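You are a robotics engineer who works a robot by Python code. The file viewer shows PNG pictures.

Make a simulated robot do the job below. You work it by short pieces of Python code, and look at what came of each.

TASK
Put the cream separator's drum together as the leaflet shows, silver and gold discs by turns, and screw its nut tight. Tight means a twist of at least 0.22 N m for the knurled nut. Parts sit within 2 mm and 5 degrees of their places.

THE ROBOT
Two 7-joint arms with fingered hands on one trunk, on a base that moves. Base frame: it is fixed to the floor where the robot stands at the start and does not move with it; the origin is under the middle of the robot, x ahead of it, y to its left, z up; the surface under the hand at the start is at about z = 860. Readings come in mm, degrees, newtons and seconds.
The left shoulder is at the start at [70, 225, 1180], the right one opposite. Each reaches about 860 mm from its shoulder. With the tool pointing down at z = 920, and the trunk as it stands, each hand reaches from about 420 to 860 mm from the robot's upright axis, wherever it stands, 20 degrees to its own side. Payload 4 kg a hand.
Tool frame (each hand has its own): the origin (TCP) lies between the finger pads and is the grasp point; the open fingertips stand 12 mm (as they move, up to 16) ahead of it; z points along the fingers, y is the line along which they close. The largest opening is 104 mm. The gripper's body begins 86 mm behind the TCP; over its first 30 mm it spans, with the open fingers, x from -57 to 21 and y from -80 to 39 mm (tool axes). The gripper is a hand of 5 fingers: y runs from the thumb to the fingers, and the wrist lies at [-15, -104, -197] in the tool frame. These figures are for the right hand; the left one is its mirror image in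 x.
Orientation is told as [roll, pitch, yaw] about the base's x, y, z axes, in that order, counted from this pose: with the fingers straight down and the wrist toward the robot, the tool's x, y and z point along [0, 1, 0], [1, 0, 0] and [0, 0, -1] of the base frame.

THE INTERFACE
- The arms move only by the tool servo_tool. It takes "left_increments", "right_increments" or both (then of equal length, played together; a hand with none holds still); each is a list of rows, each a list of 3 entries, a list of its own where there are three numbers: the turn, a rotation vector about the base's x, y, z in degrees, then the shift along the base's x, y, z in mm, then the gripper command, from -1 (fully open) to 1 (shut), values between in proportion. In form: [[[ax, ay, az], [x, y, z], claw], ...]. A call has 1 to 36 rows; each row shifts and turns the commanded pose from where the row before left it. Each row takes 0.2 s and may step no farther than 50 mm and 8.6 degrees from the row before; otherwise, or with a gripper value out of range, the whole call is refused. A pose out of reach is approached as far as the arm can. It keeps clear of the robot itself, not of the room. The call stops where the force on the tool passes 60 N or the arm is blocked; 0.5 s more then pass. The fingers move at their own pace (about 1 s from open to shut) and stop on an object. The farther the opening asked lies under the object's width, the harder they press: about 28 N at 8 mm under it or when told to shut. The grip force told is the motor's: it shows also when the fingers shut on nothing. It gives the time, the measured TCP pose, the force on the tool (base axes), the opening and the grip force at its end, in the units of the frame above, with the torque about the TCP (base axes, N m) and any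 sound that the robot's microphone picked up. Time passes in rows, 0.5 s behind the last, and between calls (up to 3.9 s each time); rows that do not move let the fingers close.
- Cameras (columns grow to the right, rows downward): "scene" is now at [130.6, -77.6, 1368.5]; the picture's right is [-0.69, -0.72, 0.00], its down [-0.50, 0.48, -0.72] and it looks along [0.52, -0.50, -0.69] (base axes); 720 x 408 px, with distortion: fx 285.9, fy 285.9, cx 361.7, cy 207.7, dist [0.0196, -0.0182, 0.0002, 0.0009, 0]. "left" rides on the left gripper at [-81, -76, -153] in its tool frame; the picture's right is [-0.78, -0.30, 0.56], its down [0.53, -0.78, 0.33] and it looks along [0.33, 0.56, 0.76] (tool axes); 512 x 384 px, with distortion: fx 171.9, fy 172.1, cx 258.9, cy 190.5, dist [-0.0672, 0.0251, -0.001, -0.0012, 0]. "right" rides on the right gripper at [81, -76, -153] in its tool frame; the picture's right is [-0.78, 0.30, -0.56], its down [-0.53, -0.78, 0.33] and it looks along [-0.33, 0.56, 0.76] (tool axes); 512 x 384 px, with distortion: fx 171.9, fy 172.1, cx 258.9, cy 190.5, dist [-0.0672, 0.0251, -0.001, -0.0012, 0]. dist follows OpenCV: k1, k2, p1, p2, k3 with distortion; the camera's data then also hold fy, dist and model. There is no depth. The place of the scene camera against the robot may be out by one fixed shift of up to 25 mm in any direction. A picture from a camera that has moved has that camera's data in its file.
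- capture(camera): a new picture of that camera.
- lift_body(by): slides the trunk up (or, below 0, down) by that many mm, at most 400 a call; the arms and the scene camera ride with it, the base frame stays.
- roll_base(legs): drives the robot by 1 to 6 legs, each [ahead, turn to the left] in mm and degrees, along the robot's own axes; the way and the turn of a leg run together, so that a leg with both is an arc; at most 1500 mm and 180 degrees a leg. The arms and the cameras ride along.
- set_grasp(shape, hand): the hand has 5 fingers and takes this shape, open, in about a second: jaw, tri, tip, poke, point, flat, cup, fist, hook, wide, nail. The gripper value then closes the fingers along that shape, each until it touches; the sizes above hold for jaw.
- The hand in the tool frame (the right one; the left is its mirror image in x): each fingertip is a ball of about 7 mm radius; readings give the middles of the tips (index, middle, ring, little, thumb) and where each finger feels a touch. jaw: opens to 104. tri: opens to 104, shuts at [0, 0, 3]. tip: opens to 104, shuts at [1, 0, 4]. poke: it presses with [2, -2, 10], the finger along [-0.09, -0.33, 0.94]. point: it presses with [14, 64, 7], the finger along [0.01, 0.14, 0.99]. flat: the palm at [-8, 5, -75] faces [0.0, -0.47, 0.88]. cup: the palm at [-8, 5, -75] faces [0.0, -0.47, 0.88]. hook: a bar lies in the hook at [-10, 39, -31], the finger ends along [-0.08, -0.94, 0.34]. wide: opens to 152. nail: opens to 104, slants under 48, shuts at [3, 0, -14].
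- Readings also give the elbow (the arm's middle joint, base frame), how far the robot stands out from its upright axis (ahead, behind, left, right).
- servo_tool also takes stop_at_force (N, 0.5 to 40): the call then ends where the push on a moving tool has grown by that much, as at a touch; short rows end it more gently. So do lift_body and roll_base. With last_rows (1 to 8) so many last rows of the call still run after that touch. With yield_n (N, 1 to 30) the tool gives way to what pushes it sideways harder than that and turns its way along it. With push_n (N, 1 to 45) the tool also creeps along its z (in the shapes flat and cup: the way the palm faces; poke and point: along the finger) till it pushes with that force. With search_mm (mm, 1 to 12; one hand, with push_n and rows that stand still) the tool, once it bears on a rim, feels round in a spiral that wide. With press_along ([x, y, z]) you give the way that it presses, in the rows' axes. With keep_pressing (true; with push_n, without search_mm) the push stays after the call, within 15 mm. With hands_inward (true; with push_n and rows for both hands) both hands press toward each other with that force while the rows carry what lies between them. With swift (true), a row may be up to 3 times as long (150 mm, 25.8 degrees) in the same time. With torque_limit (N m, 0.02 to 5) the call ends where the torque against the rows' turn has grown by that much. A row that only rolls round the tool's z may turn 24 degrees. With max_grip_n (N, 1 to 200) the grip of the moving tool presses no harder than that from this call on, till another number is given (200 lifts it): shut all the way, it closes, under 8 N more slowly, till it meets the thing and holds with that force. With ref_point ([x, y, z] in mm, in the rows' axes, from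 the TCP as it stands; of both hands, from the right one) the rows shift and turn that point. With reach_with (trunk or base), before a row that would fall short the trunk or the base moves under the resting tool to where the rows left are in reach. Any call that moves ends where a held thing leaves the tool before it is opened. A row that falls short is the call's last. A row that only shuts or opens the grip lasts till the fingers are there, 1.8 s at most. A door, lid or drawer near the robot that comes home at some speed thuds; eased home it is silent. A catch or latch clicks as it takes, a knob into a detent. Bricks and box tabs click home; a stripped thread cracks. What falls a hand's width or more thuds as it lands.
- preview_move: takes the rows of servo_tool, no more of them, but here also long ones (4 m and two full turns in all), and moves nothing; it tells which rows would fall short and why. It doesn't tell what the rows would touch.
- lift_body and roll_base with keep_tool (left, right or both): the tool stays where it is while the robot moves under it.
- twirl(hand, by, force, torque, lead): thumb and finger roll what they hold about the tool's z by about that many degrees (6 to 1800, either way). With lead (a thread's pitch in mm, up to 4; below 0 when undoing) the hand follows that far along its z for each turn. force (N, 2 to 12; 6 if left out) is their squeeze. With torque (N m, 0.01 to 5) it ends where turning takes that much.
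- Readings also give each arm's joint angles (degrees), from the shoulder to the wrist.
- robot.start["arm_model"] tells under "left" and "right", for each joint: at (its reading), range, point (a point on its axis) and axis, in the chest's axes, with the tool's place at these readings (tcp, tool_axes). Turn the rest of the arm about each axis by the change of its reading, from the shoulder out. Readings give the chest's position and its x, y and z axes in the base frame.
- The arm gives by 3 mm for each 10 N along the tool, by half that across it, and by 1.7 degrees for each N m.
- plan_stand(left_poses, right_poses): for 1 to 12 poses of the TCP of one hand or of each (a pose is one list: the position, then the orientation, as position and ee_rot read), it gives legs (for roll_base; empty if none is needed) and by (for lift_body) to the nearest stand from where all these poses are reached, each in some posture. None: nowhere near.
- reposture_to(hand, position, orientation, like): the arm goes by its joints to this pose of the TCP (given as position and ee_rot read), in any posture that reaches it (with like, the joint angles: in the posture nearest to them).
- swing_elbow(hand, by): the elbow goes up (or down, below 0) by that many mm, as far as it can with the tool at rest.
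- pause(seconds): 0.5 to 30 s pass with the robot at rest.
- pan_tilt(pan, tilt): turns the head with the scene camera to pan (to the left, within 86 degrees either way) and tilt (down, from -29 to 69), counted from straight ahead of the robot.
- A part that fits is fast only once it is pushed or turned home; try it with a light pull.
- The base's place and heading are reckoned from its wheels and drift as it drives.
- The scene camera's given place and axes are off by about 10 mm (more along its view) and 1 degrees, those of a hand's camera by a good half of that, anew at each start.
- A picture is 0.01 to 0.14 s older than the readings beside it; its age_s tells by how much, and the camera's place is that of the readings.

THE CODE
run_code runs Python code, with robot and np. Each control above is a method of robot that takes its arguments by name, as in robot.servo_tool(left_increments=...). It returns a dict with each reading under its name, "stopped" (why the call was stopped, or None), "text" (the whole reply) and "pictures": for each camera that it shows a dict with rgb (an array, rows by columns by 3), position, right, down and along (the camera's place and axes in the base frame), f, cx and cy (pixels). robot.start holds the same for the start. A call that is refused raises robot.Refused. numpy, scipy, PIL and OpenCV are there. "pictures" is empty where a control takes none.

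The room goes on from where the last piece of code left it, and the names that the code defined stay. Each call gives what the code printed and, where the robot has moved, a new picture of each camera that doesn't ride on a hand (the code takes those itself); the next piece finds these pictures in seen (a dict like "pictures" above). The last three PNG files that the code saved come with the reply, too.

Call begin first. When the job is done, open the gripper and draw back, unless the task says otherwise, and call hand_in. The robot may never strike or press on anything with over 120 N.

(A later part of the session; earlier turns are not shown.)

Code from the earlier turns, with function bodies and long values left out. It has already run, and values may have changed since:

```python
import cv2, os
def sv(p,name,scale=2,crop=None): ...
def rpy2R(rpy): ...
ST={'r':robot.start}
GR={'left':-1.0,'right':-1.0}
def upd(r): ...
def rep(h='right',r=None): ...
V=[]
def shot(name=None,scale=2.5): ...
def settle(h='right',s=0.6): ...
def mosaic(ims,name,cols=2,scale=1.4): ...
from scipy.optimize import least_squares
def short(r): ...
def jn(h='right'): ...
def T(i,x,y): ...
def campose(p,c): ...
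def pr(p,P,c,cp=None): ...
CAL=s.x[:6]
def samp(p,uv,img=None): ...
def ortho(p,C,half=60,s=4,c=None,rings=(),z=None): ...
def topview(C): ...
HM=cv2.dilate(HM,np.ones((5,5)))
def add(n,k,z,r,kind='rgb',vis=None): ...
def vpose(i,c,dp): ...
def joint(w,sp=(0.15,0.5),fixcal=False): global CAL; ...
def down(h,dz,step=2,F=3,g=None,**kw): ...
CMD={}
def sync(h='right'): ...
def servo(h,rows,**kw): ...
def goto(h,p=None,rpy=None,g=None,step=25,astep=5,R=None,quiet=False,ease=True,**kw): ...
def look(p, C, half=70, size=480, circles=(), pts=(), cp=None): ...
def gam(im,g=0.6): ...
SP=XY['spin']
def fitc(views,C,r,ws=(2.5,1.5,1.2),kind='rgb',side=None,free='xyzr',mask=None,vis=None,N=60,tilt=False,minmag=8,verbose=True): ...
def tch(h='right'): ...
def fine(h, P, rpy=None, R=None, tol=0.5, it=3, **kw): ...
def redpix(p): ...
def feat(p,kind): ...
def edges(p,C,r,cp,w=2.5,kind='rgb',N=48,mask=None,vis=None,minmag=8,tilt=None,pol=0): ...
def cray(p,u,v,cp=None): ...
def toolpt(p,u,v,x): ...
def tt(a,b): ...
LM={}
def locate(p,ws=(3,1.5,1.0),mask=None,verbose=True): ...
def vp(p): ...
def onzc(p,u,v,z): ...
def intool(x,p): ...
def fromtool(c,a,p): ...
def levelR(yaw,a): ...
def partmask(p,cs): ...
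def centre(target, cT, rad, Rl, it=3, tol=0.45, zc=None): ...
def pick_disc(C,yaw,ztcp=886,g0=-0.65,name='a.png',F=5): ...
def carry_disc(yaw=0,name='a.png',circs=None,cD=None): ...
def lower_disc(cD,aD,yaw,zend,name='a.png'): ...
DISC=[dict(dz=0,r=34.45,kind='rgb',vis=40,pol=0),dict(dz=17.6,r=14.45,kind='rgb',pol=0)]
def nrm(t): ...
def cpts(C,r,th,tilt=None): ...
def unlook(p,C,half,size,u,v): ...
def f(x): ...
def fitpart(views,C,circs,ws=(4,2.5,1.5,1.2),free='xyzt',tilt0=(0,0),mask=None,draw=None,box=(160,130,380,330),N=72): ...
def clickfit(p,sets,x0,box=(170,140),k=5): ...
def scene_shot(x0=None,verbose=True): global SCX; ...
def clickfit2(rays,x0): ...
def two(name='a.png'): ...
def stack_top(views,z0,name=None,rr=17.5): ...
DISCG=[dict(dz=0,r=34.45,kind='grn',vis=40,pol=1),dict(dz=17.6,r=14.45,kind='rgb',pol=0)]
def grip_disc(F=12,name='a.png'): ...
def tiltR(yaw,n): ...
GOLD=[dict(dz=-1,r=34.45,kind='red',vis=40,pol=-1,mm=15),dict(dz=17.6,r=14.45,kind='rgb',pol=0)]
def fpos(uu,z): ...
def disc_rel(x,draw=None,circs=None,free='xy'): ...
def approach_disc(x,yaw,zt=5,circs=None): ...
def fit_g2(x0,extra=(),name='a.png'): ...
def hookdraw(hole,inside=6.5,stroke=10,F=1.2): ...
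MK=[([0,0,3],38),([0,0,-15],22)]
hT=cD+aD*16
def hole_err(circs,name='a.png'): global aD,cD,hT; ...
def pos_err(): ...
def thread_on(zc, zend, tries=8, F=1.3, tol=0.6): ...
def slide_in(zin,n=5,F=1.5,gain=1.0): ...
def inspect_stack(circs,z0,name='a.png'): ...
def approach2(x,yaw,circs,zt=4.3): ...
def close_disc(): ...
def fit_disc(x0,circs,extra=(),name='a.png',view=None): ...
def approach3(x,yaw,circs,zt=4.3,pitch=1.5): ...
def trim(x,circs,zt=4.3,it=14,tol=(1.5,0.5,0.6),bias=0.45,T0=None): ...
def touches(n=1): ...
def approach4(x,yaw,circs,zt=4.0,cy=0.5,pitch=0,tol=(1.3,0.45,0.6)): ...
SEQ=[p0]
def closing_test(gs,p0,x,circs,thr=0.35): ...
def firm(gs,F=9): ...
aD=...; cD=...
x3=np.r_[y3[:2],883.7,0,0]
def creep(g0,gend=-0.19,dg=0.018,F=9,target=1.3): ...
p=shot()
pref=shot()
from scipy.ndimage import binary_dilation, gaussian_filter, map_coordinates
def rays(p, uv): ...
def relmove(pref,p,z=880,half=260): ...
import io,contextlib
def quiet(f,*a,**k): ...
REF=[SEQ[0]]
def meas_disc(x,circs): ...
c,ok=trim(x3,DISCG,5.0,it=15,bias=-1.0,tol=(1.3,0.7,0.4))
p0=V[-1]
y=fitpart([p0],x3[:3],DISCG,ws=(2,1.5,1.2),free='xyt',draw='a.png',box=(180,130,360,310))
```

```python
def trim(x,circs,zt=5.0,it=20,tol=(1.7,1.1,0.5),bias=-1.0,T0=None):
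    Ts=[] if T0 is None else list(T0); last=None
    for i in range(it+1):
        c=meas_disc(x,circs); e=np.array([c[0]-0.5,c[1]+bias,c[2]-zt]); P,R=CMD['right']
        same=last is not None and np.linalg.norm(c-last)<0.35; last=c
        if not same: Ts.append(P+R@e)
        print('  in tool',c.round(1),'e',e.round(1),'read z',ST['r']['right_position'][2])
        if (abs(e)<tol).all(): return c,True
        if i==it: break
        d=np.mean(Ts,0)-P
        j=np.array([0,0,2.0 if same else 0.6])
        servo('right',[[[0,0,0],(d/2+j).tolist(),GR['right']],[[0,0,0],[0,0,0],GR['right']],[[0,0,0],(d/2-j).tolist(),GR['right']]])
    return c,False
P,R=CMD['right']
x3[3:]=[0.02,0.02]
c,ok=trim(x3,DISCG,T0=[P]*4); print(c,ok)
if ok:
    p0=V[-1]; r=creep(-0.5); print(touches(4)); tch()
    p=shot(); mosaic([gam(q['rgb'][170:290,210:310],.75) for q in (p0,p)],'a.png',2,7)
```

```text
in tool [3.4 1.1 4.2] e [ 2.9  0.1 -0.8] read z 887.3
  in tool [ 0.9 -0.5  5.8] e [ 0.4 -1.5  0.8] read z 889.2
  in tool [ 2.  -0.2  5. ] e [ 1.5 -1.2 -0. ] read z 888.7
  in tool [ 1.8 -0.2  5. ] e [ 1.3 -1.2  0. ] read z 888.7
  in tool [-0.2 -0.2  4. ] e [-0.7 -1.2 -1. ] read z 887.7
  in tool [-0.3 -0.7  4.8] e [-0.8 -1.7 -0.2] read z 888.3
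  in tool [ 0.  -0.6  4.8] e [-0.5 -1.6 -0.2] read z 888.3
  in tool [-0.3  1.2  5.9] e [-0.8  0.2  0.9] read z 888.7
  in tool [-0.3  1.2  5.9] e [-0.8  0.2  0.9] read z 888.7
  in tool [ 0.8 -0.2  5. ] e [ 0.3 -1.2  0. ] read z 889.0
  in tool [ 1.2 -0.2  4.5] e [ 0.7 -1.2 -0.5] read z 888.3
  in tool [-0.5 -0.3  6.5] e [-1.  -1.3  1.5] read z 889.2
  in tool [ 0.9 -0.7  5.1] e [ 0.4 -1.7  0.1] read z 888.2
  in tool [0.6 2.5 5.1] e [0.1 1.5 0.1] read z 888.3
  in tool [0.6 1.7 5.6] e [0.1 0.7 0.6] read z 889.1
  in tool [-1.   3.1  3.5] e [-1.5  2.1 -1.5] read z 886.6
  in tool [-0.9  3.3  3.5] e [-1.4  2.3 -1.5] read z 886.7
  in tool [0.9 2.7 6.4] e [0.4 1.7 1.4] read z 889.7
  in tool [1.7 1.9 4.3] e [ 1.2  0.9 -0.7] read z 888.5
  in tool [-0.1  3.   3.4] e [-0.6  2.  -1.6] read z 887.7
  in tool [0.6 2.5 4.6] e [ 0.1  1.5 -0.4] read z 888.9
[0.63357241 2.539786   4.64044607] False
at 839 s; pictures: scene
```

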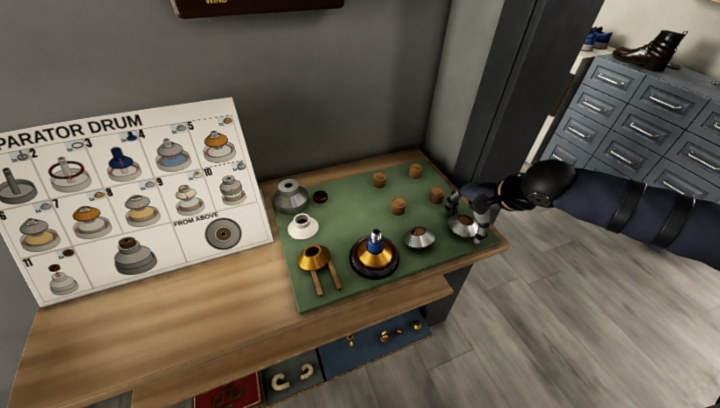

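```python
def trim(x,circs,zt=5.0,it=20,tol=(1.7,1.1,0.5),bias=-1.0,T0=None):
    Ts=[] if T0 is None else list(T0); last=None
    for i in range(it+1):
        c=meas_disc(x,circs); e=np.array([c[0]-0.5,c[1]+bias,c[2]-zt]); P,R=CMD['right']
        same=last is not None and np.linalg.norm(c-last)<0.35; last=c
        if not same: Ts.append(P+R@e)
        print('  in tool',c.round(1),'e',e.round(1),'read z',ST['r']['right_position'][2])
        if (abs(e)<tol).all(): return c,True
        if i==it: break
        d=0.6*np.mean(Ts,0)+0.4*Ts[-1]-P
        j=np.array([0,0,1.5 if same else 0.0])
        servo('right',[[[0,0,0],(d/2+j).tolist(),GR['right']],[[0,0,0],(d/2-j).tolist(),GR['right']]])
    return c,False
P,R=CMD['right']
c,ok=trim(x3,DISCG,T0=[P]*4); print(c,ok)
if ok:
    p0=V[-1]; r=creep(-0.5); print(touches(4)); tch()
    p=shot(); mosaic([gam(q['rgb'][170:290,210:310],.75) for q in (p0,p)],'a.png',2,7)
```

```text
in tool [0.7 2.5 4.5] e [ 0.2  1.5 -0.5] read z 888.8
  in tool [0.8 2.6 5.1] e [0.3 1.6 0.1] read z 888.7
  in tool [-2.1  0.6  5.1] e [-2.6 -0.4  0.1] read z 888.9
  in tool [-0.3  0.5  3.8] e [-0.8 -0.5 -1.2] read z 887.9
  in tool [1.1 1.2 4.4] e [ 0.6  0.2 -0.6] read z 889.2
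  in tool [-1.7 -0.8  5.9] e [-2.2 -1.8  0.9] read z 889.7
  in tool [0.5 0.4 5.2] e [-0.  -0.6  0.2] read z 888.0
[0.45111897 0.35128986 5.15598118] True
-0.266 64.6 0.0 None None
-0.248 64.6 0.0 None None
-0.23 66.5 1.0 [None, None, None, None, [-0.9, -34.2, 4.3]] None
-0.212 63.7 1.3 [[6.6, 33.1, 4.8], [-7.6, 32.4, 3.9], None, None, [-1.4, -33.7, 3.1]] None
-0.194 63.3 5.0 [[6.7, 33.1, 4.1], [-8.5, 31.8, 4.7], None, None, [-0.6, -34.1, 2.6]] None
[[  7.5  32.9   4.3]
 [ -8.2  31.9   3.8]
 [ -1.  -33.7   3.2]]
   tips [[8.6, 38.3, 3.9], [-8.5, 37.9, 4.9], [-25.4, -5.0, -63.5], [-37.0, -5.9, -68.7], [0.6, -39.7, 3.3]] ['right_mean force: [-0.07, 0.15, 0.13]', 'right_touch: [[8.4, 32.3, 5.3], [-8.1, 32.6, 4.0], -, -, [-1.2, -33.3, 3.2]]']
at 860 s; pictures: scene, a.png
```

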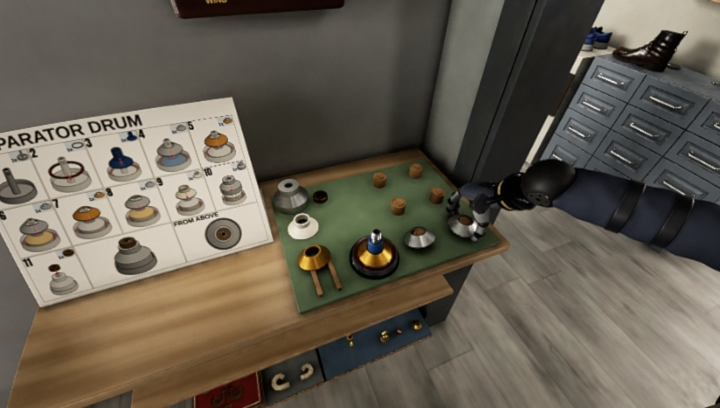

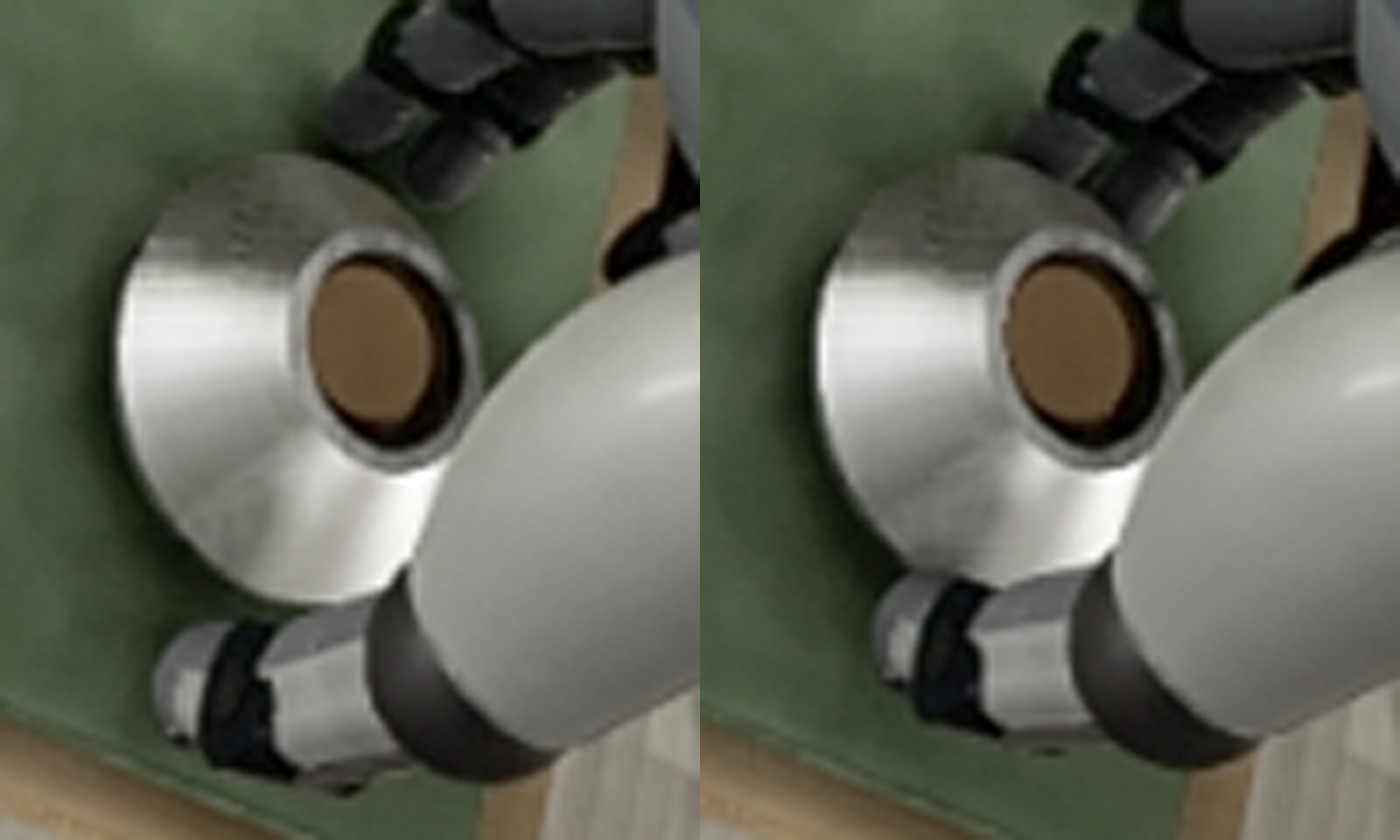

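```python
def firm2():
    for g,F in ((-0.125,6.5),(-0.05,8.5)):
        r=servo('right',[[[0,0,0],[0,0,0],g]]*3,max_grip_n=F); print(g,r['right_gripper_width'],r['right_gripper_force'],r.get('right_touch'),r['stopped'])
        if r['stopped'] or r['right_gripper_width']<59.5: return False
    return True
def lift_carry(circs,c0):
    global cD,aD,hT
    P=CMD['right'][0]
    r=goto('right',P+[0,0,7],step=1.5,stop_at_force=3); tch()
    if r['stopped'] or r['right_gripper_width']<59.5: return False
    r=goto('right',[P[0],P[1],922],step=6); tch()
    if r['stopped'] or r['right_gripper_width']<59.5: return False
    goto('right',[P[0]+10,P[1],975],step=15,quiet=True)
    goto('right',[*SP,975],[0,0,0],step=18,astep=4); settle(); tch(); jn()
    p=shot(); locate(p,mask=partmask(p,MK))
    y=fitpart([p],p['tcp_true']+p['Rt_true']@np.array(c0),circs,ws=(2.5,1.5,1.2),draw='a.png',box=(150,130,360,310),free='xyt'); cD,aD=intool(y,p); hT=cD+16*aD; print(cD.round(1),aD.round(3),hT.round(2))
    return True
if firm2(): print(lift_carry(DISC,[0.7,0,4.4]))
```

```text
-0.125 63.7 6.2 [[7.1, 33.6, 3.7], [-7.8, 32.3, 4.0], None, None, [-0.6, -33.8, 2.7]] None
-0.05 61.0 8.4 [[8.3, 32.0, 3.9], [-8.5, 32.5, 4.2], None, None, [-1.6, -34.8, 3.5]] None
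right t 862.9 pos [354.1, -611.7, 895.7] rot [-0.4, -0.3, -19.9] F [0.0, 0.0, -0.1] T [-0.01, -0.01, 0.01] w 62.4 gf 8.0 stop None
   tips [[8.6, 36.8, 4.0], [-8.0, 37.5, 4.0], [-25.8, -4.2, -64.9], [-37.1, -6.4, -69.5], [-0.1, -39.2, 2.9]] ['right_touch: [[7.7, 32.8, 4.1], [-7.7, 32.1, 4.3], -, -, [0.5, -33.9, 2.0]]']
right t 865.0 pos [353.9, -612.7, 922.0] rot [-0.4, -0.3, -19.9] F [-0.3, -0.9, -0.3] T [-0.02, -0.02, 0.03] w 61.4 gf 8.6 stop None
   tips [[8.6, 36.8, 4.0], [-9.1, 38.2, 3.4], [-25.8, -4.2, -64.9], [-37.1, -6.4, -69.5], [-0.1, -39.2, 2.9]] ['right_touch: [[7.9, 32.6, 4.1], [-8.4, 32.3, 4.8], -, -, [-1.3, -33.9, 2.8]]']
right t 870.7 pos [428.9, -407.5, 974.4] rot [-0.3, -0.1, -0.2] F [-1.0, 0.2, -0.4] T [-0.01, 0.0, -0.01] w 61.4 gf 8.3 stop None
   tips [[8.6, 36.8, 4.0], [-9.1, 38.2, 3.4], [-25.8, -4.2, -64.9], [-37.1, -6.4, -69.5], [-0.1, -39.2, 2.9]] ['right_mean force: [0.03, 0.2, -0.24]', 'right_touch: [[8.1, 32.7, 3.5], [-8.4, 32.2, 4.2], -, -, [-0.8, -34.1, 2.4]]']
   q [42.5, 51.4, -34.3, 127.6, 53.8, -87.2, 32.6] elbow [93.1, -572.6, 1030.8] chest [53.7, -47.9, 1178.9]
locate [ 0.02 -0.01 -0.09 -0.98  0.04 -0.14] n 176 med 0.18
part [ 428.7 -405.1  969.9] rel axis [-0.4  0.4] tilt [2.4 0.7] n 70 med 0.33
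[2.5 0.9 4.4] [-0.018 -0.04  -0.999] [  2.21   0.26 -11.59]
True
at 871 s; pictures: scene, a.png
```

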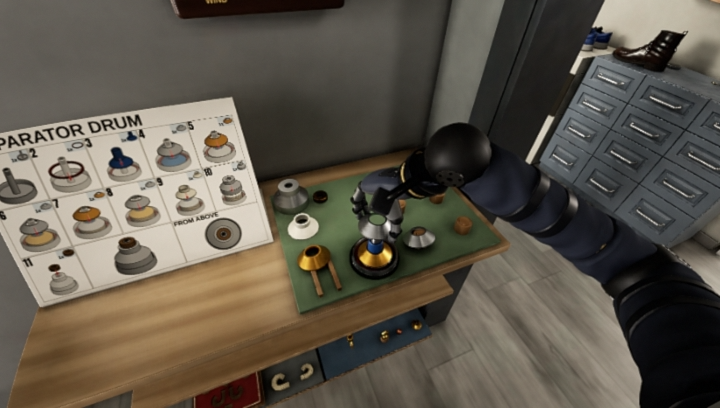

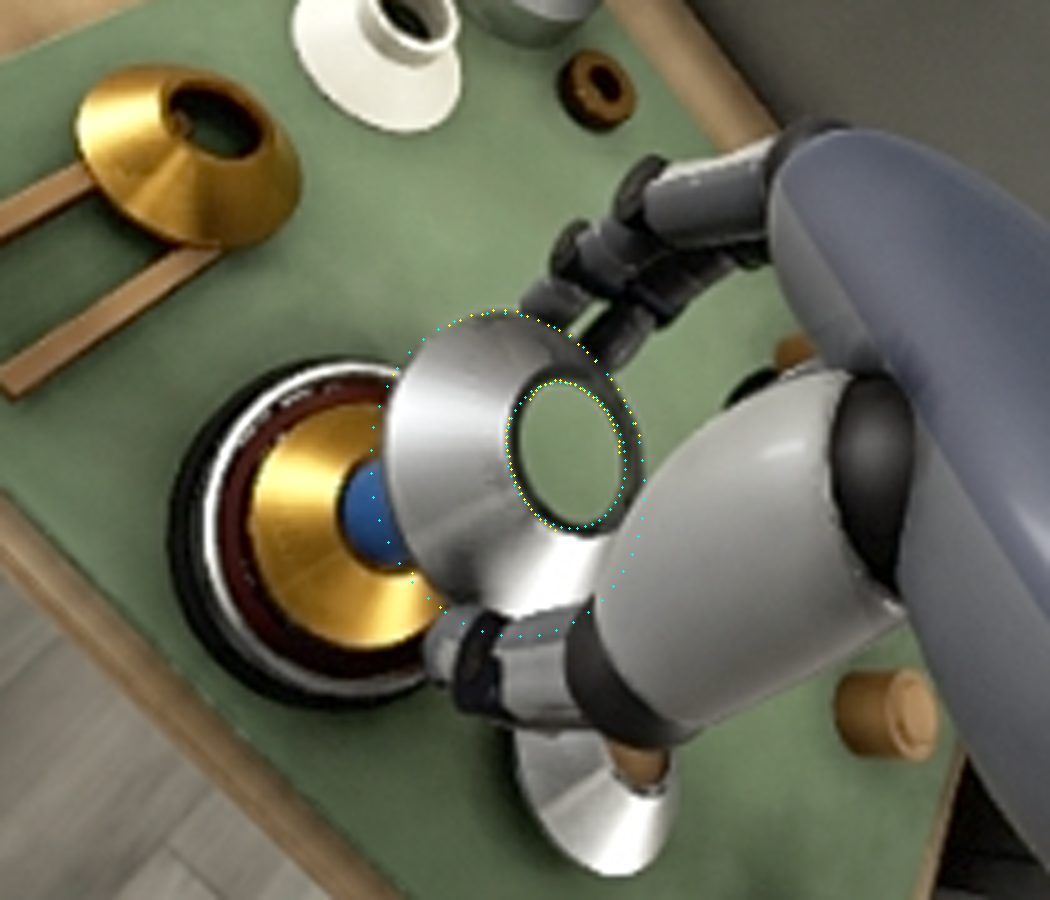

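```python
hT=np.array([0.0,-1.2,-12.0]); SPN=np.array([428.2,-405.9])
def pos_err():
    settle(); p=shot(); locate(p,mask=partmask(p,MK),verbose=False)
    h=p['tcp_true']+p['Rt_true']@hT
    return SPN-h[:2],p
def to_neck(z=925,yaw=0):
    Tt=np.r_[SPN,0]-rpy2R([0,0,yaw])@np.r_[hT[:2],0]
    goto('right',Tt+[0,0,965],[0,0,yaw],step=5,quiet=True)
    return goto('right',Tt+[0,0,z+4],step=4,ease=False,stop_at_force=1.8)
def feel_on(zin=917.5,zgo=913,tries=8,F=1.4,wmin=59.5):
    for i in range(tries):
        e,p=pos_err(); z=p['tcp_true'][2]; r=ST['r']
        print(' try',i,'err',e.round(1),'z',z.round(1),'F',r.get('right_mean force'),'touch z',[t and t[2] for t in r.get('right_touch',[])])
        if r['right_gripper_width']<wmin: return False
        if z<zin: return True
        G=GR['right']; d=e*0.6; n=int((z-zgo)/0.5)
        rows=[[[0,0,0],[d[0]/2,d[1]/2,0.1],G]]*2
        servo('right',rows)
        r=servo('right',[[[0,0,0],[0,0,-0.5],G]]*min(n,36),stop_at_force=F)
        if r['stopped'] and 'left the tool' in r['stopped']: return False
    return None
to_neck(); res=feel_on(); print(res); tch(); sv(V[-1],'a.png',5,(170,140,340,310))
```

```text
right t 874.9 pos [430.2, -407.0, 929.1] rot [-0.3, -0.1, -0.2] F [-0.3, -0.4, -0.3] T [0.0, 0.0, 0.0] w 61.4 gf 8.7 stop None
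 try 0 err [0.4 0.8] z 928.7 F [0.1, 0.1, -0.39] touch z [3.9, 4.9, None, None, 2.9]
 try 1 err [ 1.7 -0.7] z 922.2 F [-0.39, 0.03, -0.16] touch z [4.2, 4.0, None, None, 3.9]
 try 2 err [ 0.6 -0.7] z 920.2 F [-0.45, 0.06, 0.68] touch z [4.8, 4.4, None, None, 3.3]
 try 3 err [-1.6  1.3] z 921.5 F [-0.47, -0.17, 0.63] touch z [3.2, 4.0, None, None, 3.3]
 try 4 err [-0.1  0.4] z 920.4 F [-0.92, -0.46, 0.56] touch z [3.7, 4.1, None, None, 3.2]
 try 5 err [ 0.1 -0.2] z 917.9 F [-0.65, 0.1, -0.23] touch z [3.9, 4.2, None, None, 3.2]
 try 6 err [-0.2 -0.3] z 917.7 F [-1.32, -0.05, -0.04] touch z [4.0, 3.9, None, None, 3.2]
 try 7 err [ 0.6 -2.1] z 913.5 F [-0.57, 0.39, -0.06] touch z [3.4, 4.8, None, None, 3.2]
True
   tips [[8.0, 37.6, 2.0], [-8.0, 36.3, 3.6], [-25.8, -4.2, -64.9], [-37.1, -6.4, -69.5], [0.2, -40.2, 3.0]] ['right_mean force: [-0.57, 0.39, -0.06]', 'right_touch: [[6.3, 32.2, 3.4], [-6.8, 31.2, 4.8], -, -, [-1.5, -34.6, 3.2]]']
at 897 s; pictures: scene, a.png
```

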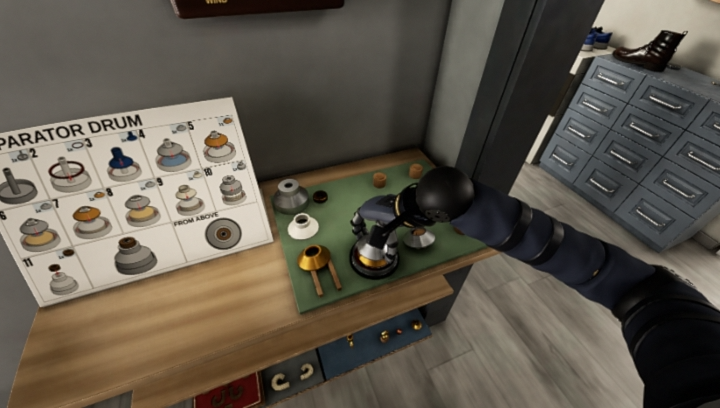

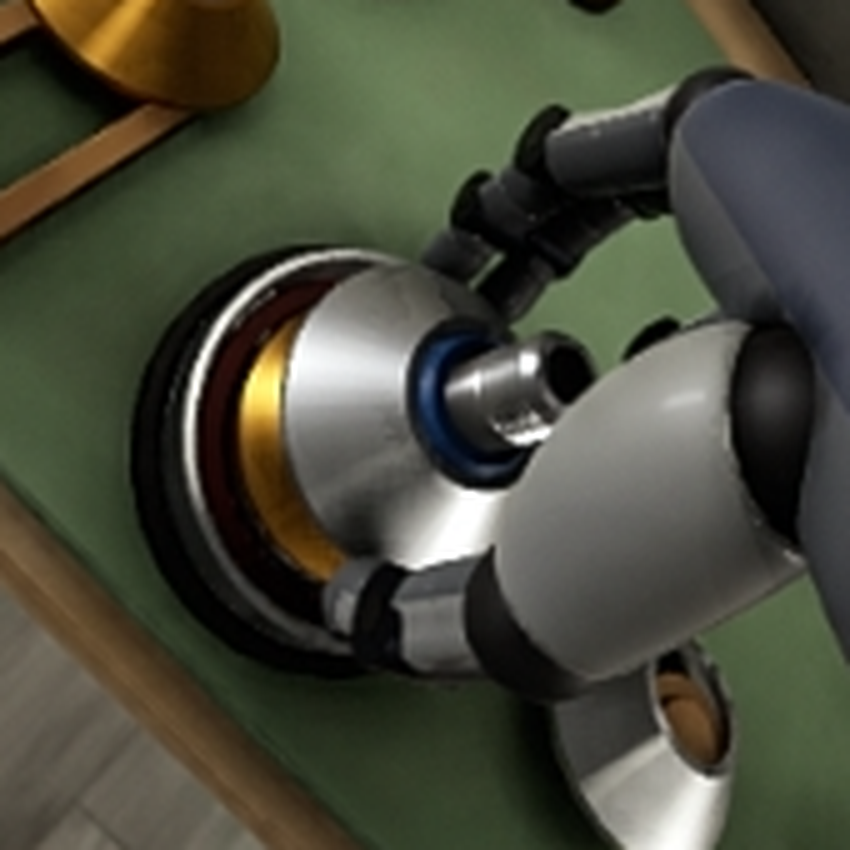

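```python
def finish_disc(zrel=906,shift=(0,0)):
    G=GR['right']
    for k in range(3):
        z=ST['r']['right_position'][2]
        if z<zrel+1.5: break
        n=int(np.ceil((z-zrel)/0.8)); s=np.array(shift if k==0 else (0,0))/n
        r=servo('right',[[[0,0,0],[s[0],s[1],-(z-zrel)/n],G]]*n,stop_at_force=2.2); rep()
    e,p=pos_err(); print(e.round(1),p['tcp_true'].round(1)); tch(); sv(p,'b.png',5,(170,140,340,310))
    return p['tcp_true'][2]<zrel+3
def release():
    r=servo('right',[[[0,0,0],[0,0,0],-0.5]]*3); rep()
    P=CMD['right'][0]; goto('right',[P[0],P[1],975],step=12,quiet=True)
def inspect_stack(z0,name='a.png',r0=34.45):
    goto('right',[SP[0]+35,SP[1]-45,985],[0,0,0],step=15,quiet=True); settle(); p=shot(); locate(p); ps=scene_shot()
    mosaic([gam(look(q,[*SP,905],55,700,circles=[([*SP,z0],r0),([*SP,z0+17.6],17.5)]),.75) for q in (ps,p)],name,2,1)
    return p,ps
if finish_disc(shift=(-0.6,-0.6)):
    release(); p,ps=inspect_stack(892.2)
```

```text
right t 899.8 pos [429.2, -407.1, 905.6] rot [-0.3, -0.1, -0.3] F [-0.3, -0.3, -0.4] T [0.03, -0.01, 0.04] w 60.6 gf 8.3 stop None
[0.  0.7] [ 429.4 -406.6  905.6]
   tips [[8.8, 37.1, 4.0], [-8.0, 36.3, 3.6], [-25.8, -4.2, -64.9], [-37.1, -6.4, -69.5], [0.1, -38.4, 4.0]] ['right_mean force: [0.05, -0.14, -0.35]', 'right_touch: [[8.4, 32.3, 4.3], [-7.6, 31.6, 4.0], -, -, [-0.6, -33.2, 3.7]]']
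right t 902.2 pos [429.1, -407.1, 905.7] rot [-0.3, -0.1, -0.3] F [-0.7, 0.0, -0.4] T [-0.05, 0.01, -0.01] w 77.1 gf 0.0 stop None
locate [ 0.02  0.17 -0.06  0.02  0.11 -0.69] n 218 med 0.2
scene [-1.2 -0.  -0.4  4.7 -8.  -8.1] 219 0.17
at 907 s; pictures: scene, b.png, a.png
```

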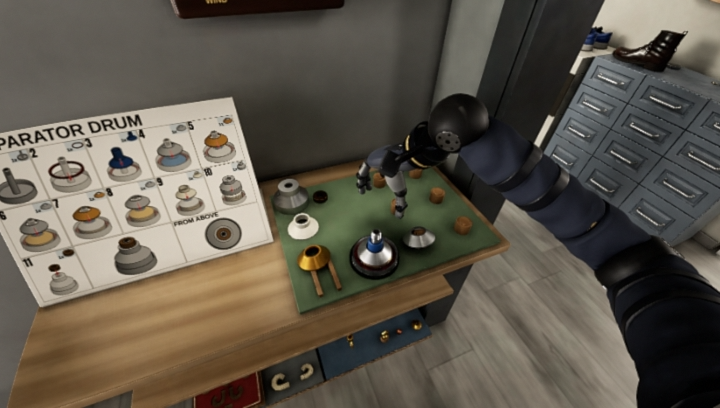

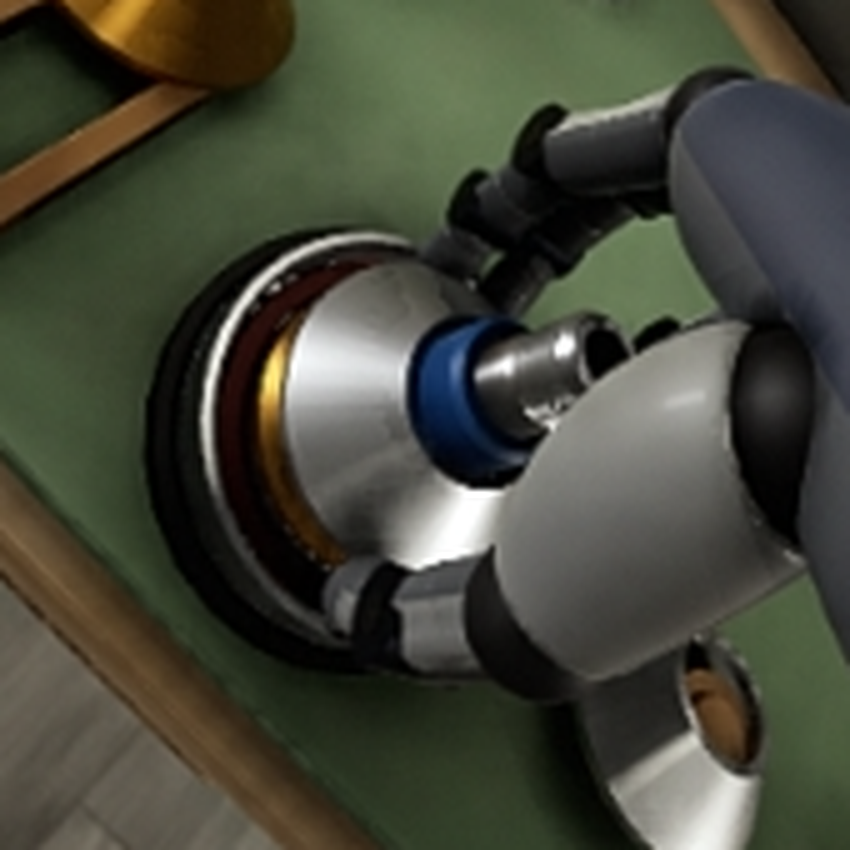

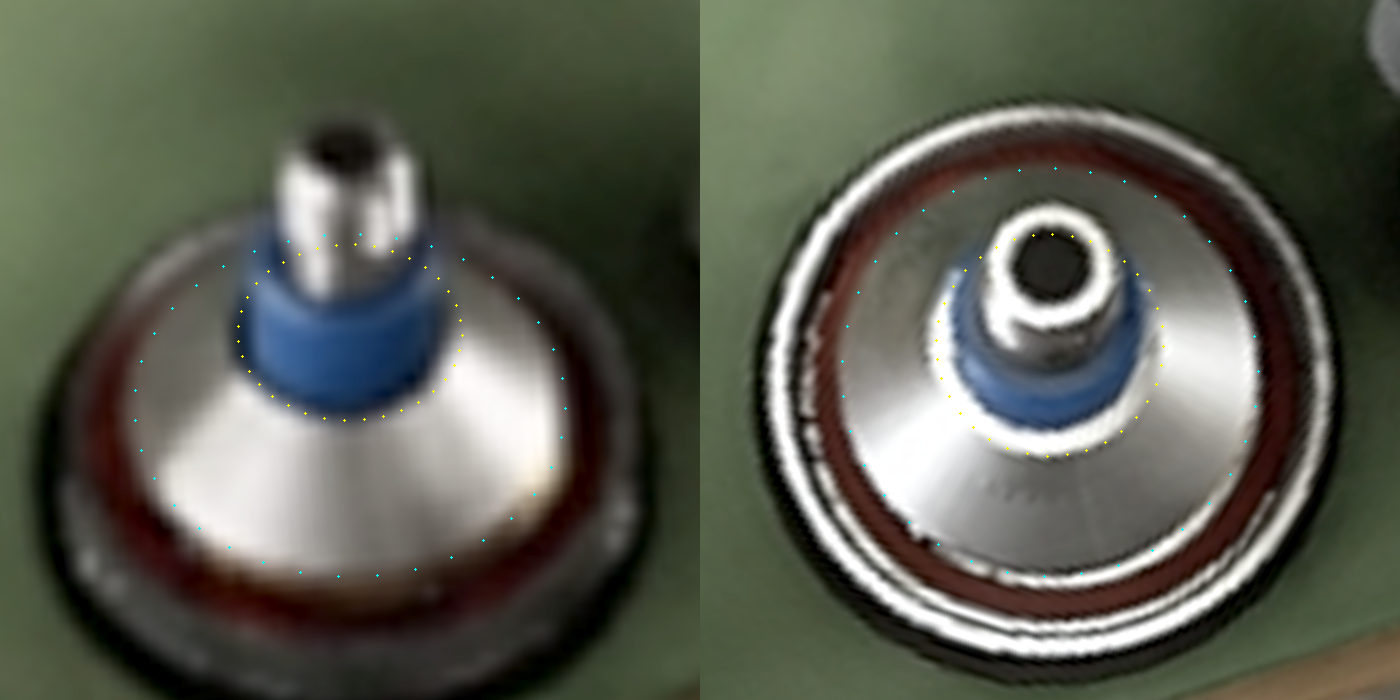

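```python
goto('right',[500,-375,985],[0,0,0],step=15,quiet=True); settle(); pa=shot(); locate(pa)
goto('right',[535,-365,985],[0,0,0],step=15,quiet=True); settle(); pb=shot(); locate(pb); jn()
ps=scene_shot()
x1=fitpart([ps,pa,pb],[507.4,-309.1,881],GOLD,ws=(2.5,1.5,1.2),draw='b.png',box=(130,130,330,330))
def ortho(p,C,z,half=100,s=4):
    g=(np.arange(int(2*half*s))+.5)/s-half; u,v=np.meshgrid(g,g)
    W=np.c_[C[0]-v.ravel(),C[1]-u.ravel(),np.full(u.size,z)]
    im=gam(samp(p,pr(p,W,None,vp(p)).reshape(len(g),len(g),2)),.75).copy()
    for k in range(-100,101,20):
        a=int((k+half)*s); cv2.line(im,(a,0),(a,8),(255,255,0),1); cv2.line(im,(0,a),(8,a),(255,255,0),1)
    cv2.drawMarker(im,(int(half*s),int(half*s)),(255,0,0),cv2.MARKER_CROSS,10,1)
    return im
mosaic([ortho(q,x1,879.5,half=100,s=3.5) for q in (pa,pb)],'a.png',2,1)
```

```text
locate [ 0.09 -0.13 -0.03  0.94  1.44 -0.12] n 200 med 0.17
locate [ 0.08 -0.07  0.03  1.17  0.89  0.03] n 216 med 0.13
   q [54.7, 32.8, -43.1, 109.0, 46.2, -89.8, 30.2] elbow [200.1, -525.8, 1026.7] chest [53.7, -47.9, 1178.9]
scene [-1.2  0.4 -0.2  5.7 -9.1 -3.2] 239 0.2
part [ 507.8 -309.8  876.6] rel axis [78.6 95.7] tilt [-9.6  0.4] n 392 med 0.18
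at 913 s; pictures: scene, b.png, a.png
```

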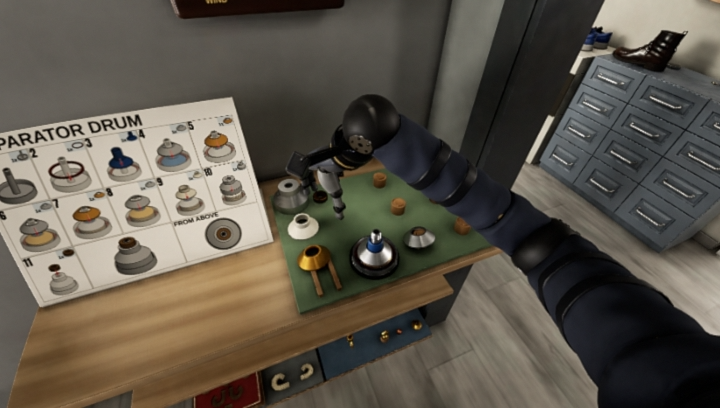

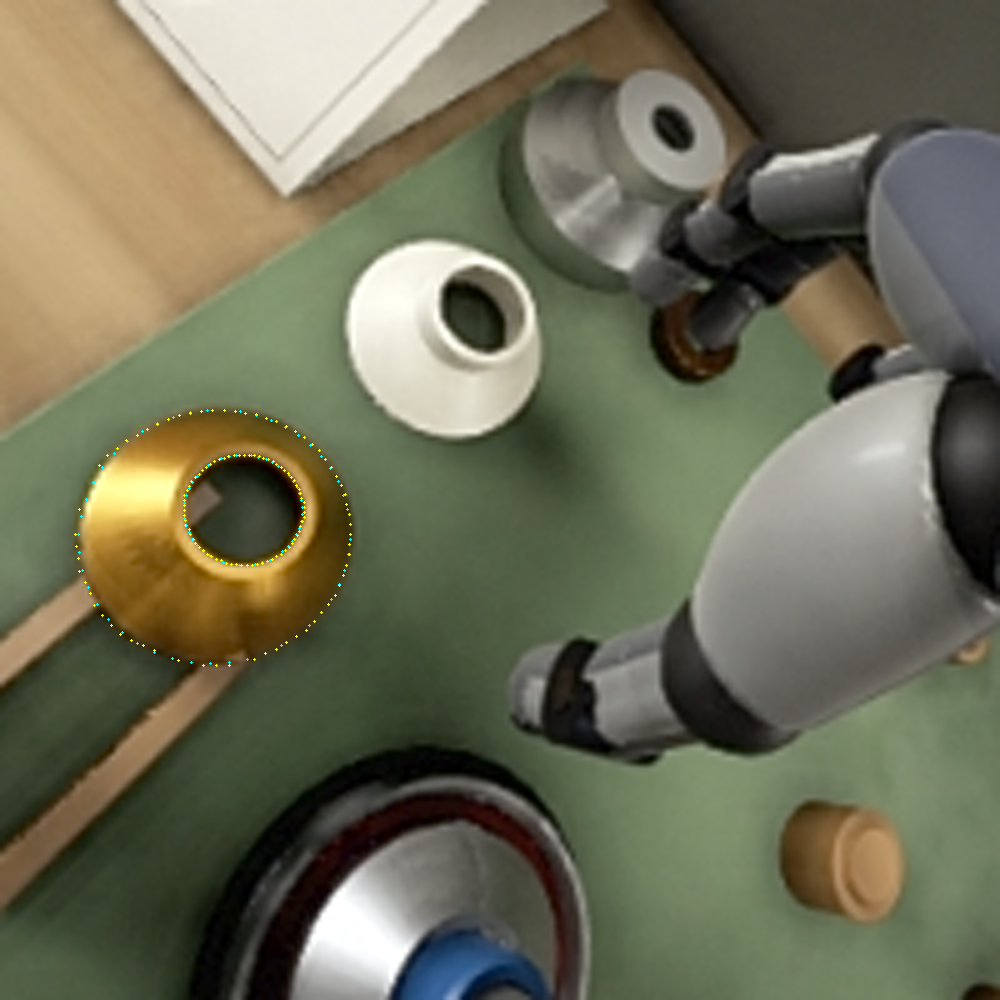

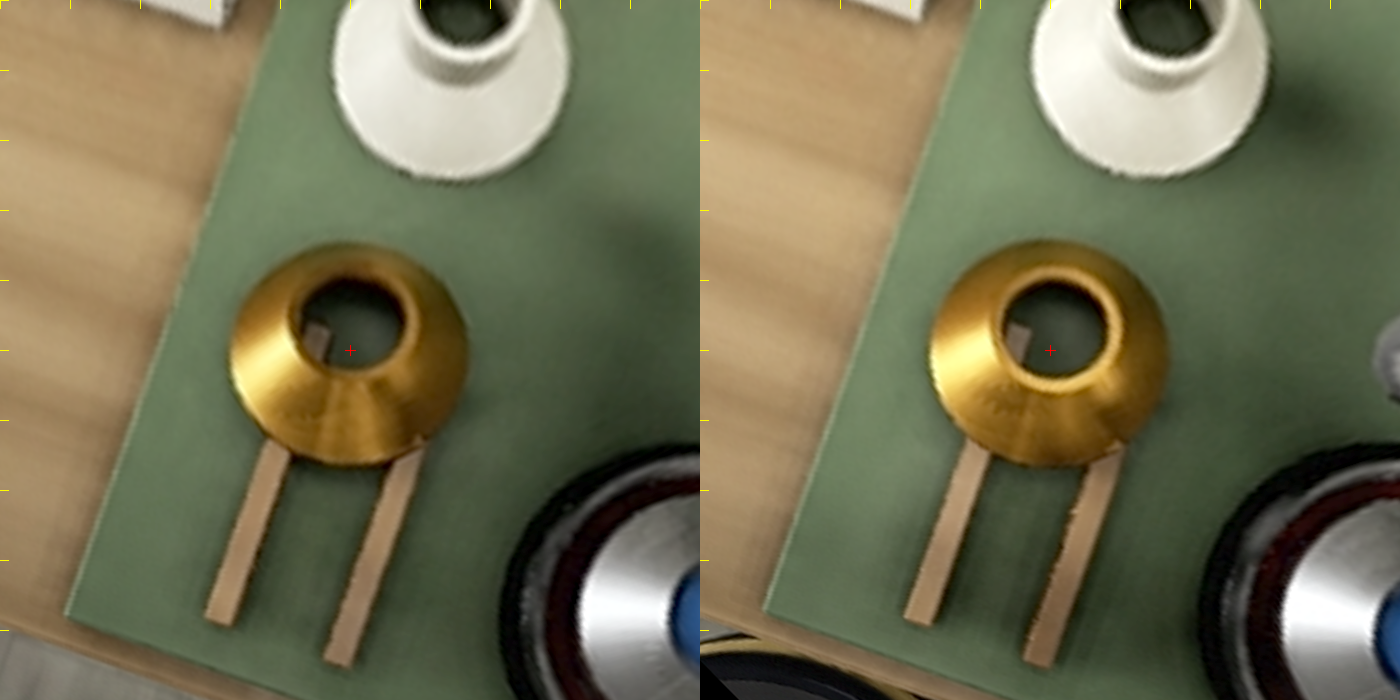

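```python
LM.pop('g1_rim'); LM.pop('g1_in'); REF[0]=None
for q in (pa,pb): locate(q)
ps=scene_shot()
x1=fitpart([ps,pa,pb],x1[:3],GOLD,ws=(2.5,1.5,1.2),tilt0=x1[3:]); n=nrm(x1[3:]); hole=x1[:3]+17.6*n; print(hole)
r=robot.set_grasp(shape='poke',hand='right'); upd(r); sync(); servo('right',[[[0,0,0],[0,0,0],1]]*2); tch()
tipT=np.array([2.2,0.3,2.8]); Rt=rpy2R([0,0,-15])
B=np.r_[hole[:2]+[-1.5,0.3],896.5]; Tt=B-Rt@tipT
goto('right',np.r_[Tt[:2],985],[0,0,-15],step=15,quiet=True)
goto('right',Tt+[0,0,20],step=12,quiet=True); goto('right',Tt,step=2,stop_at_force=2); tch(); jn()
p=shot(); locate(p); sv(p,'a.png',5,(170,140,340,310)); ps=scene_shot(); mosaic([gam(look(ps,x1[:3],70,700),.75)],'b.png',1,1)
```

```text
locate [ 0.08 -0.08 -0.07  1.15  1.51 -0.11] n 172 med 0.16
locate [ 0.07 -0.07  0.02  1.19  0.86  0.01] n 190 med 0.12
scene [-1.2  0.4 -0.1  5.5 -9.6 -3.3] 203 0.2
part [ 507.8 -309.8  876.8] rel axis [78.6 95.7] tilt [-9.7  0.4] n 392 med 0.2
[ 510.73747087 -309.94952787  894.13140115]
   tips [[2.8, -0.3, 3.6], [-9.2, -3.8, -46.7], [-25.0, -7.3, -54.9], [-36.4, -8.3, -60.9], [6.5, -2.6, -41.3]] ['right_mean force: [0.08, -0.11, -0.06]']
right t 921.7 pos [509.6, -311.6, 900.0] rot [0.0, 0.2, -14.9] F [-0.2, 0.2, 0.0] T [0.03, 0.0, -0.01] w 0.3 gf 0.1 stop None
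   tips [[2.8, -0.3, 3.6], [-9.2, -3.8, -46.7], [-25.0, -7.3, -54.9], [-36.4, -8.3, -60.9], [5.1, -3.3, -41.5]] []
   q [46.3, 28.1, -53.7, 115.3, 26.5, -93.7, 53.4] elbow [193.8, -497.0, 979.5] chest [54.0, -47.5, 1179.1]
locate [ 0.   -0.06 -0.05  0.62 -0.02 -0.82] n 89 med 0.11
scene [-1.2 -0.  -0.5  2.2 -6.5 -6.5] 110 0.16
at 922 s; pictures: scene, a.png, b.png
```

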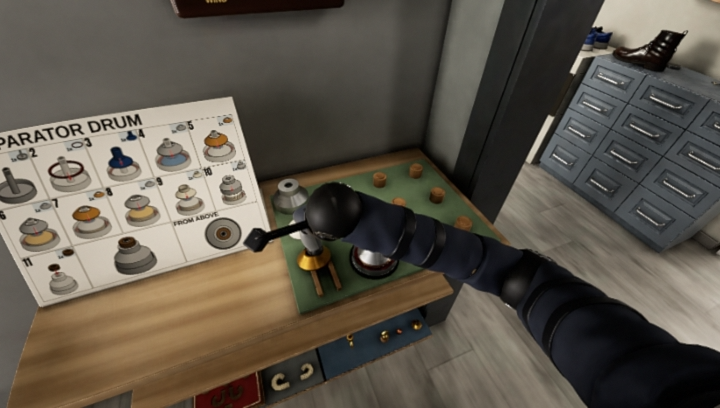

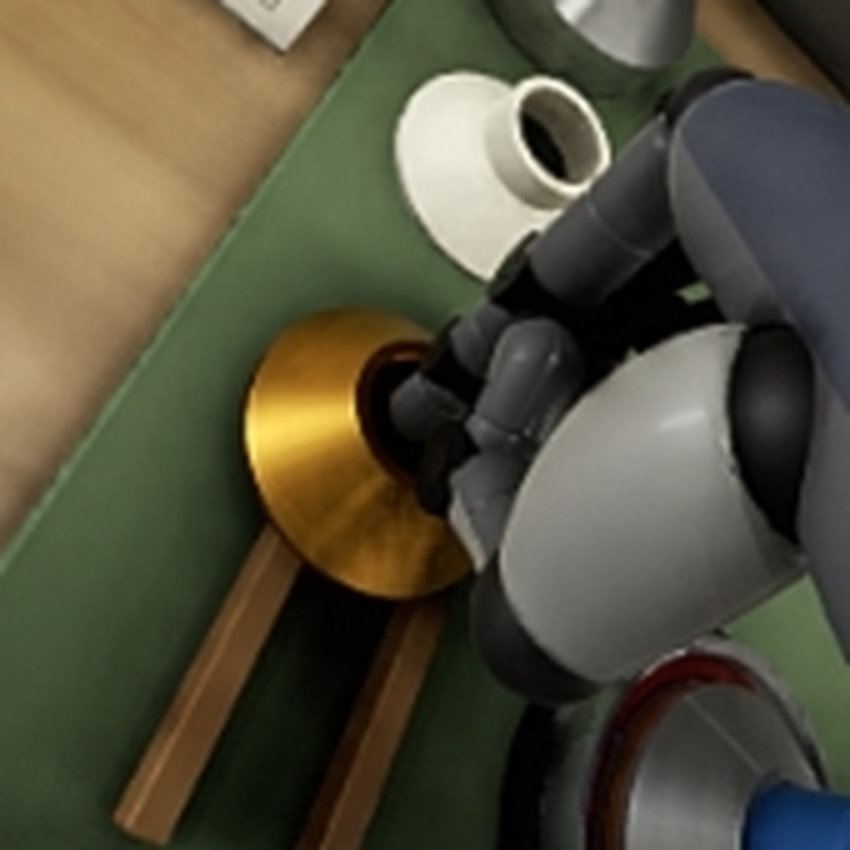

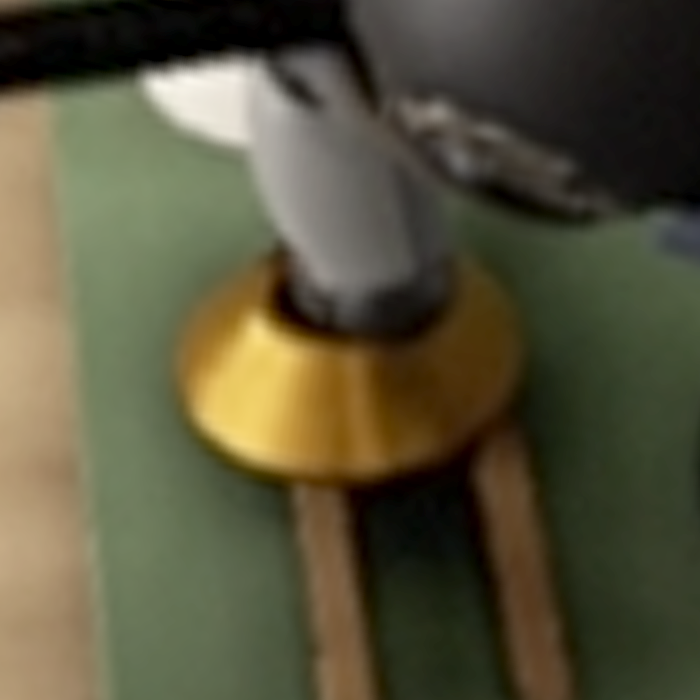

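```python
u=np.array([np.cos(np.radians(174)),np.sin(np.radians(174)),0])
down('right',1.5,step=0.8,F=2)
r=goto('right',CMD['right'][0]+u*20,step=1.3,ease=False,stop_at_force=3); tch()
settle(); p=shot(); locate(p); sv(p,'a.png',5,(170,140,340,310)); ps=scene_shot(); mosaic([gam(look(ps,x1[:3],70,700),.75)],'b.png',1,1)
```

```text
right t 922.5 pos [508.8, -309.5, 898.2] rot [0.0, 0.1, -14.9] F [-0.2, -0.2, -0.7] T [0.02, 0.0, -0.02] w 0.3 gf 0.1 stop None
right t 926.0 pos [490.9, -308.3, 899.0] rot [0.0, 0.1, -14.9] F [0.6, -0.6, 0.8] T [0.01, 0.01, -0.01] w 0.3 gf 0.1 stop None
   tips [[1.9, 1.1, 2.7], [-9.2, -3.8, -46.7], [-25.0, -7.3, -54.9], [-36.4, -8.3, -60.9], [5.1, -3.3, -41.5]] []
locate [ 0.01 -0.07 -0.09 -0.04 -0.62  0.17] n 85 med 0.13
scene [-1.2 -0.1 -0.4  2.2 -7.2 -6.5] 132 0.13
at 927 s; pictures: scene, a.png, b.png
```

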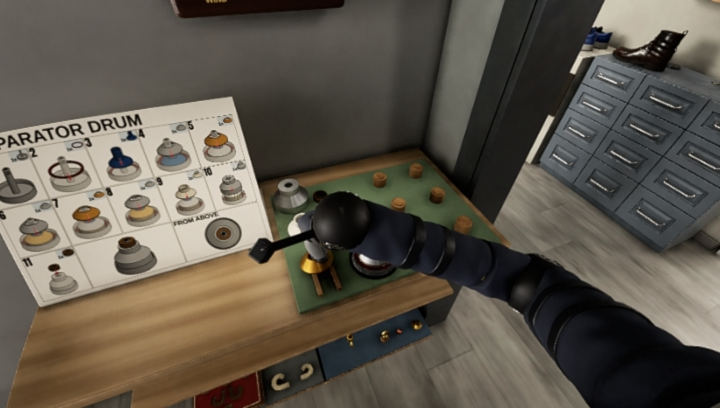

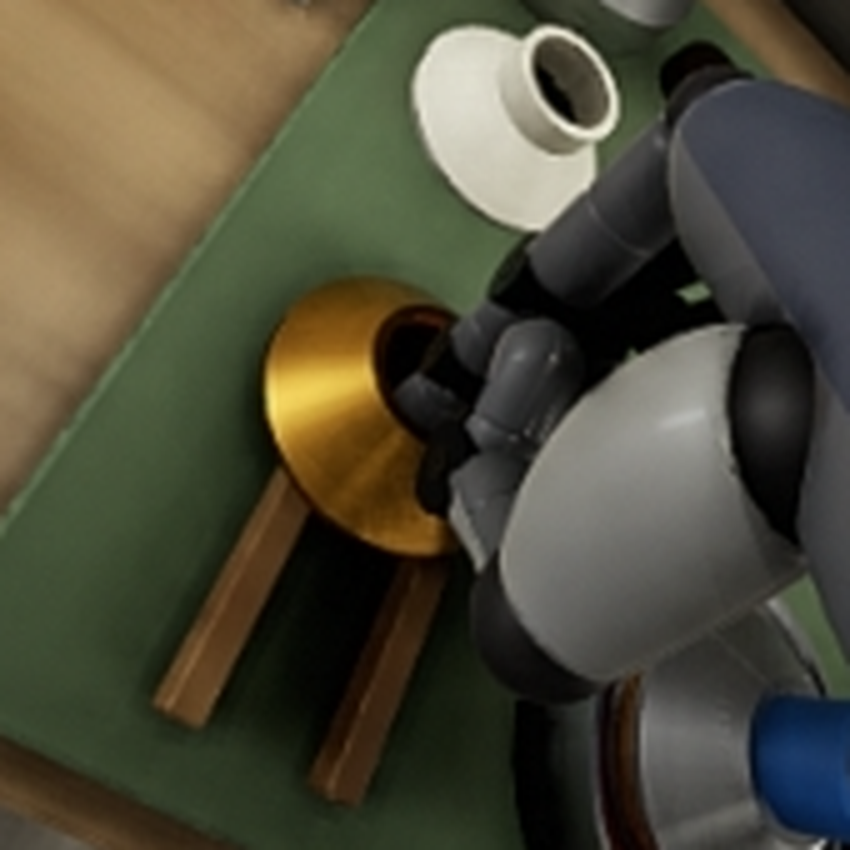

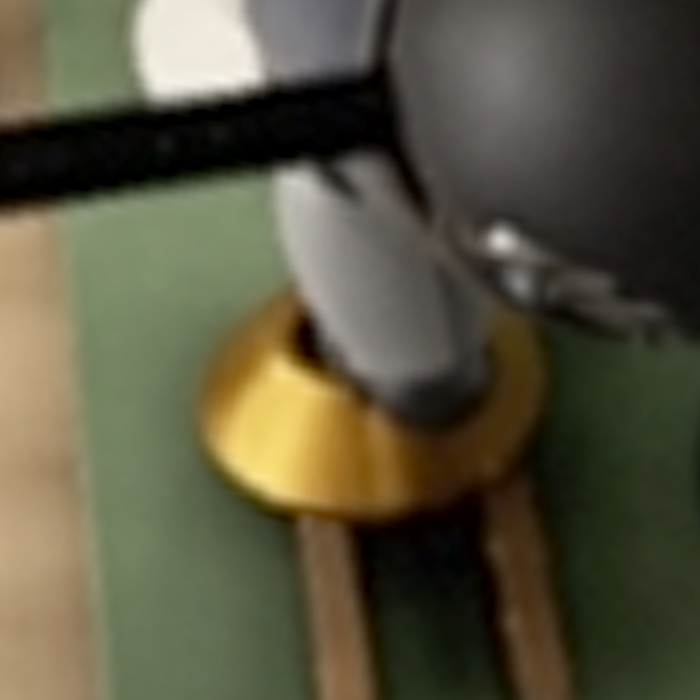

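```python
r=goto('right',CMD['right'][0]+u*12,step=1.0,ease=False,stop_at_force=3); tch()
settle(); p=shot(); locate(p); ps=scene_shot()
y=fitpart([p],[487,-307,879],GOLD[:1],ws=(5,3,2,1.5),tilt0=(-0.1,0),mask=HM|0,draw='a.png',box=(170,140,340,310)); mosaic([gam(look(ps,[490,-308,880],70,700),.75)],'b.png',1,1)
```

```text
right t 929.4 pos [479.5, -307.3, 897.0] rot [0.1, 0.1, -14.9] F [0.2, 1.0, -0.8] T [-0.03, 0.02, 0.02] w 0.3 gf 0.1 stop None
   tips [[3.0, -0.9, 1.5], [-9.2, -3.8, -46.7], [-25.0, -7.3, -54.9], [-36.4, -8.3, -60.9], [5.1, -3.3, -41.5]] []
locate [ 0.04 -0.14 -0.07  1.14  0.2   0.19] n 107 med 0.12
scene [-1.2 -0.1 -0.3  1.3 -7.9 -6.7] 144 0.16
part [ 483.5 -305.   887.5] rel axis [ 54.3 100.5] tilt [-1.3 -1.4] n 41 med 0.1
at 930 s; pictures: scene, a.png, b.png
```

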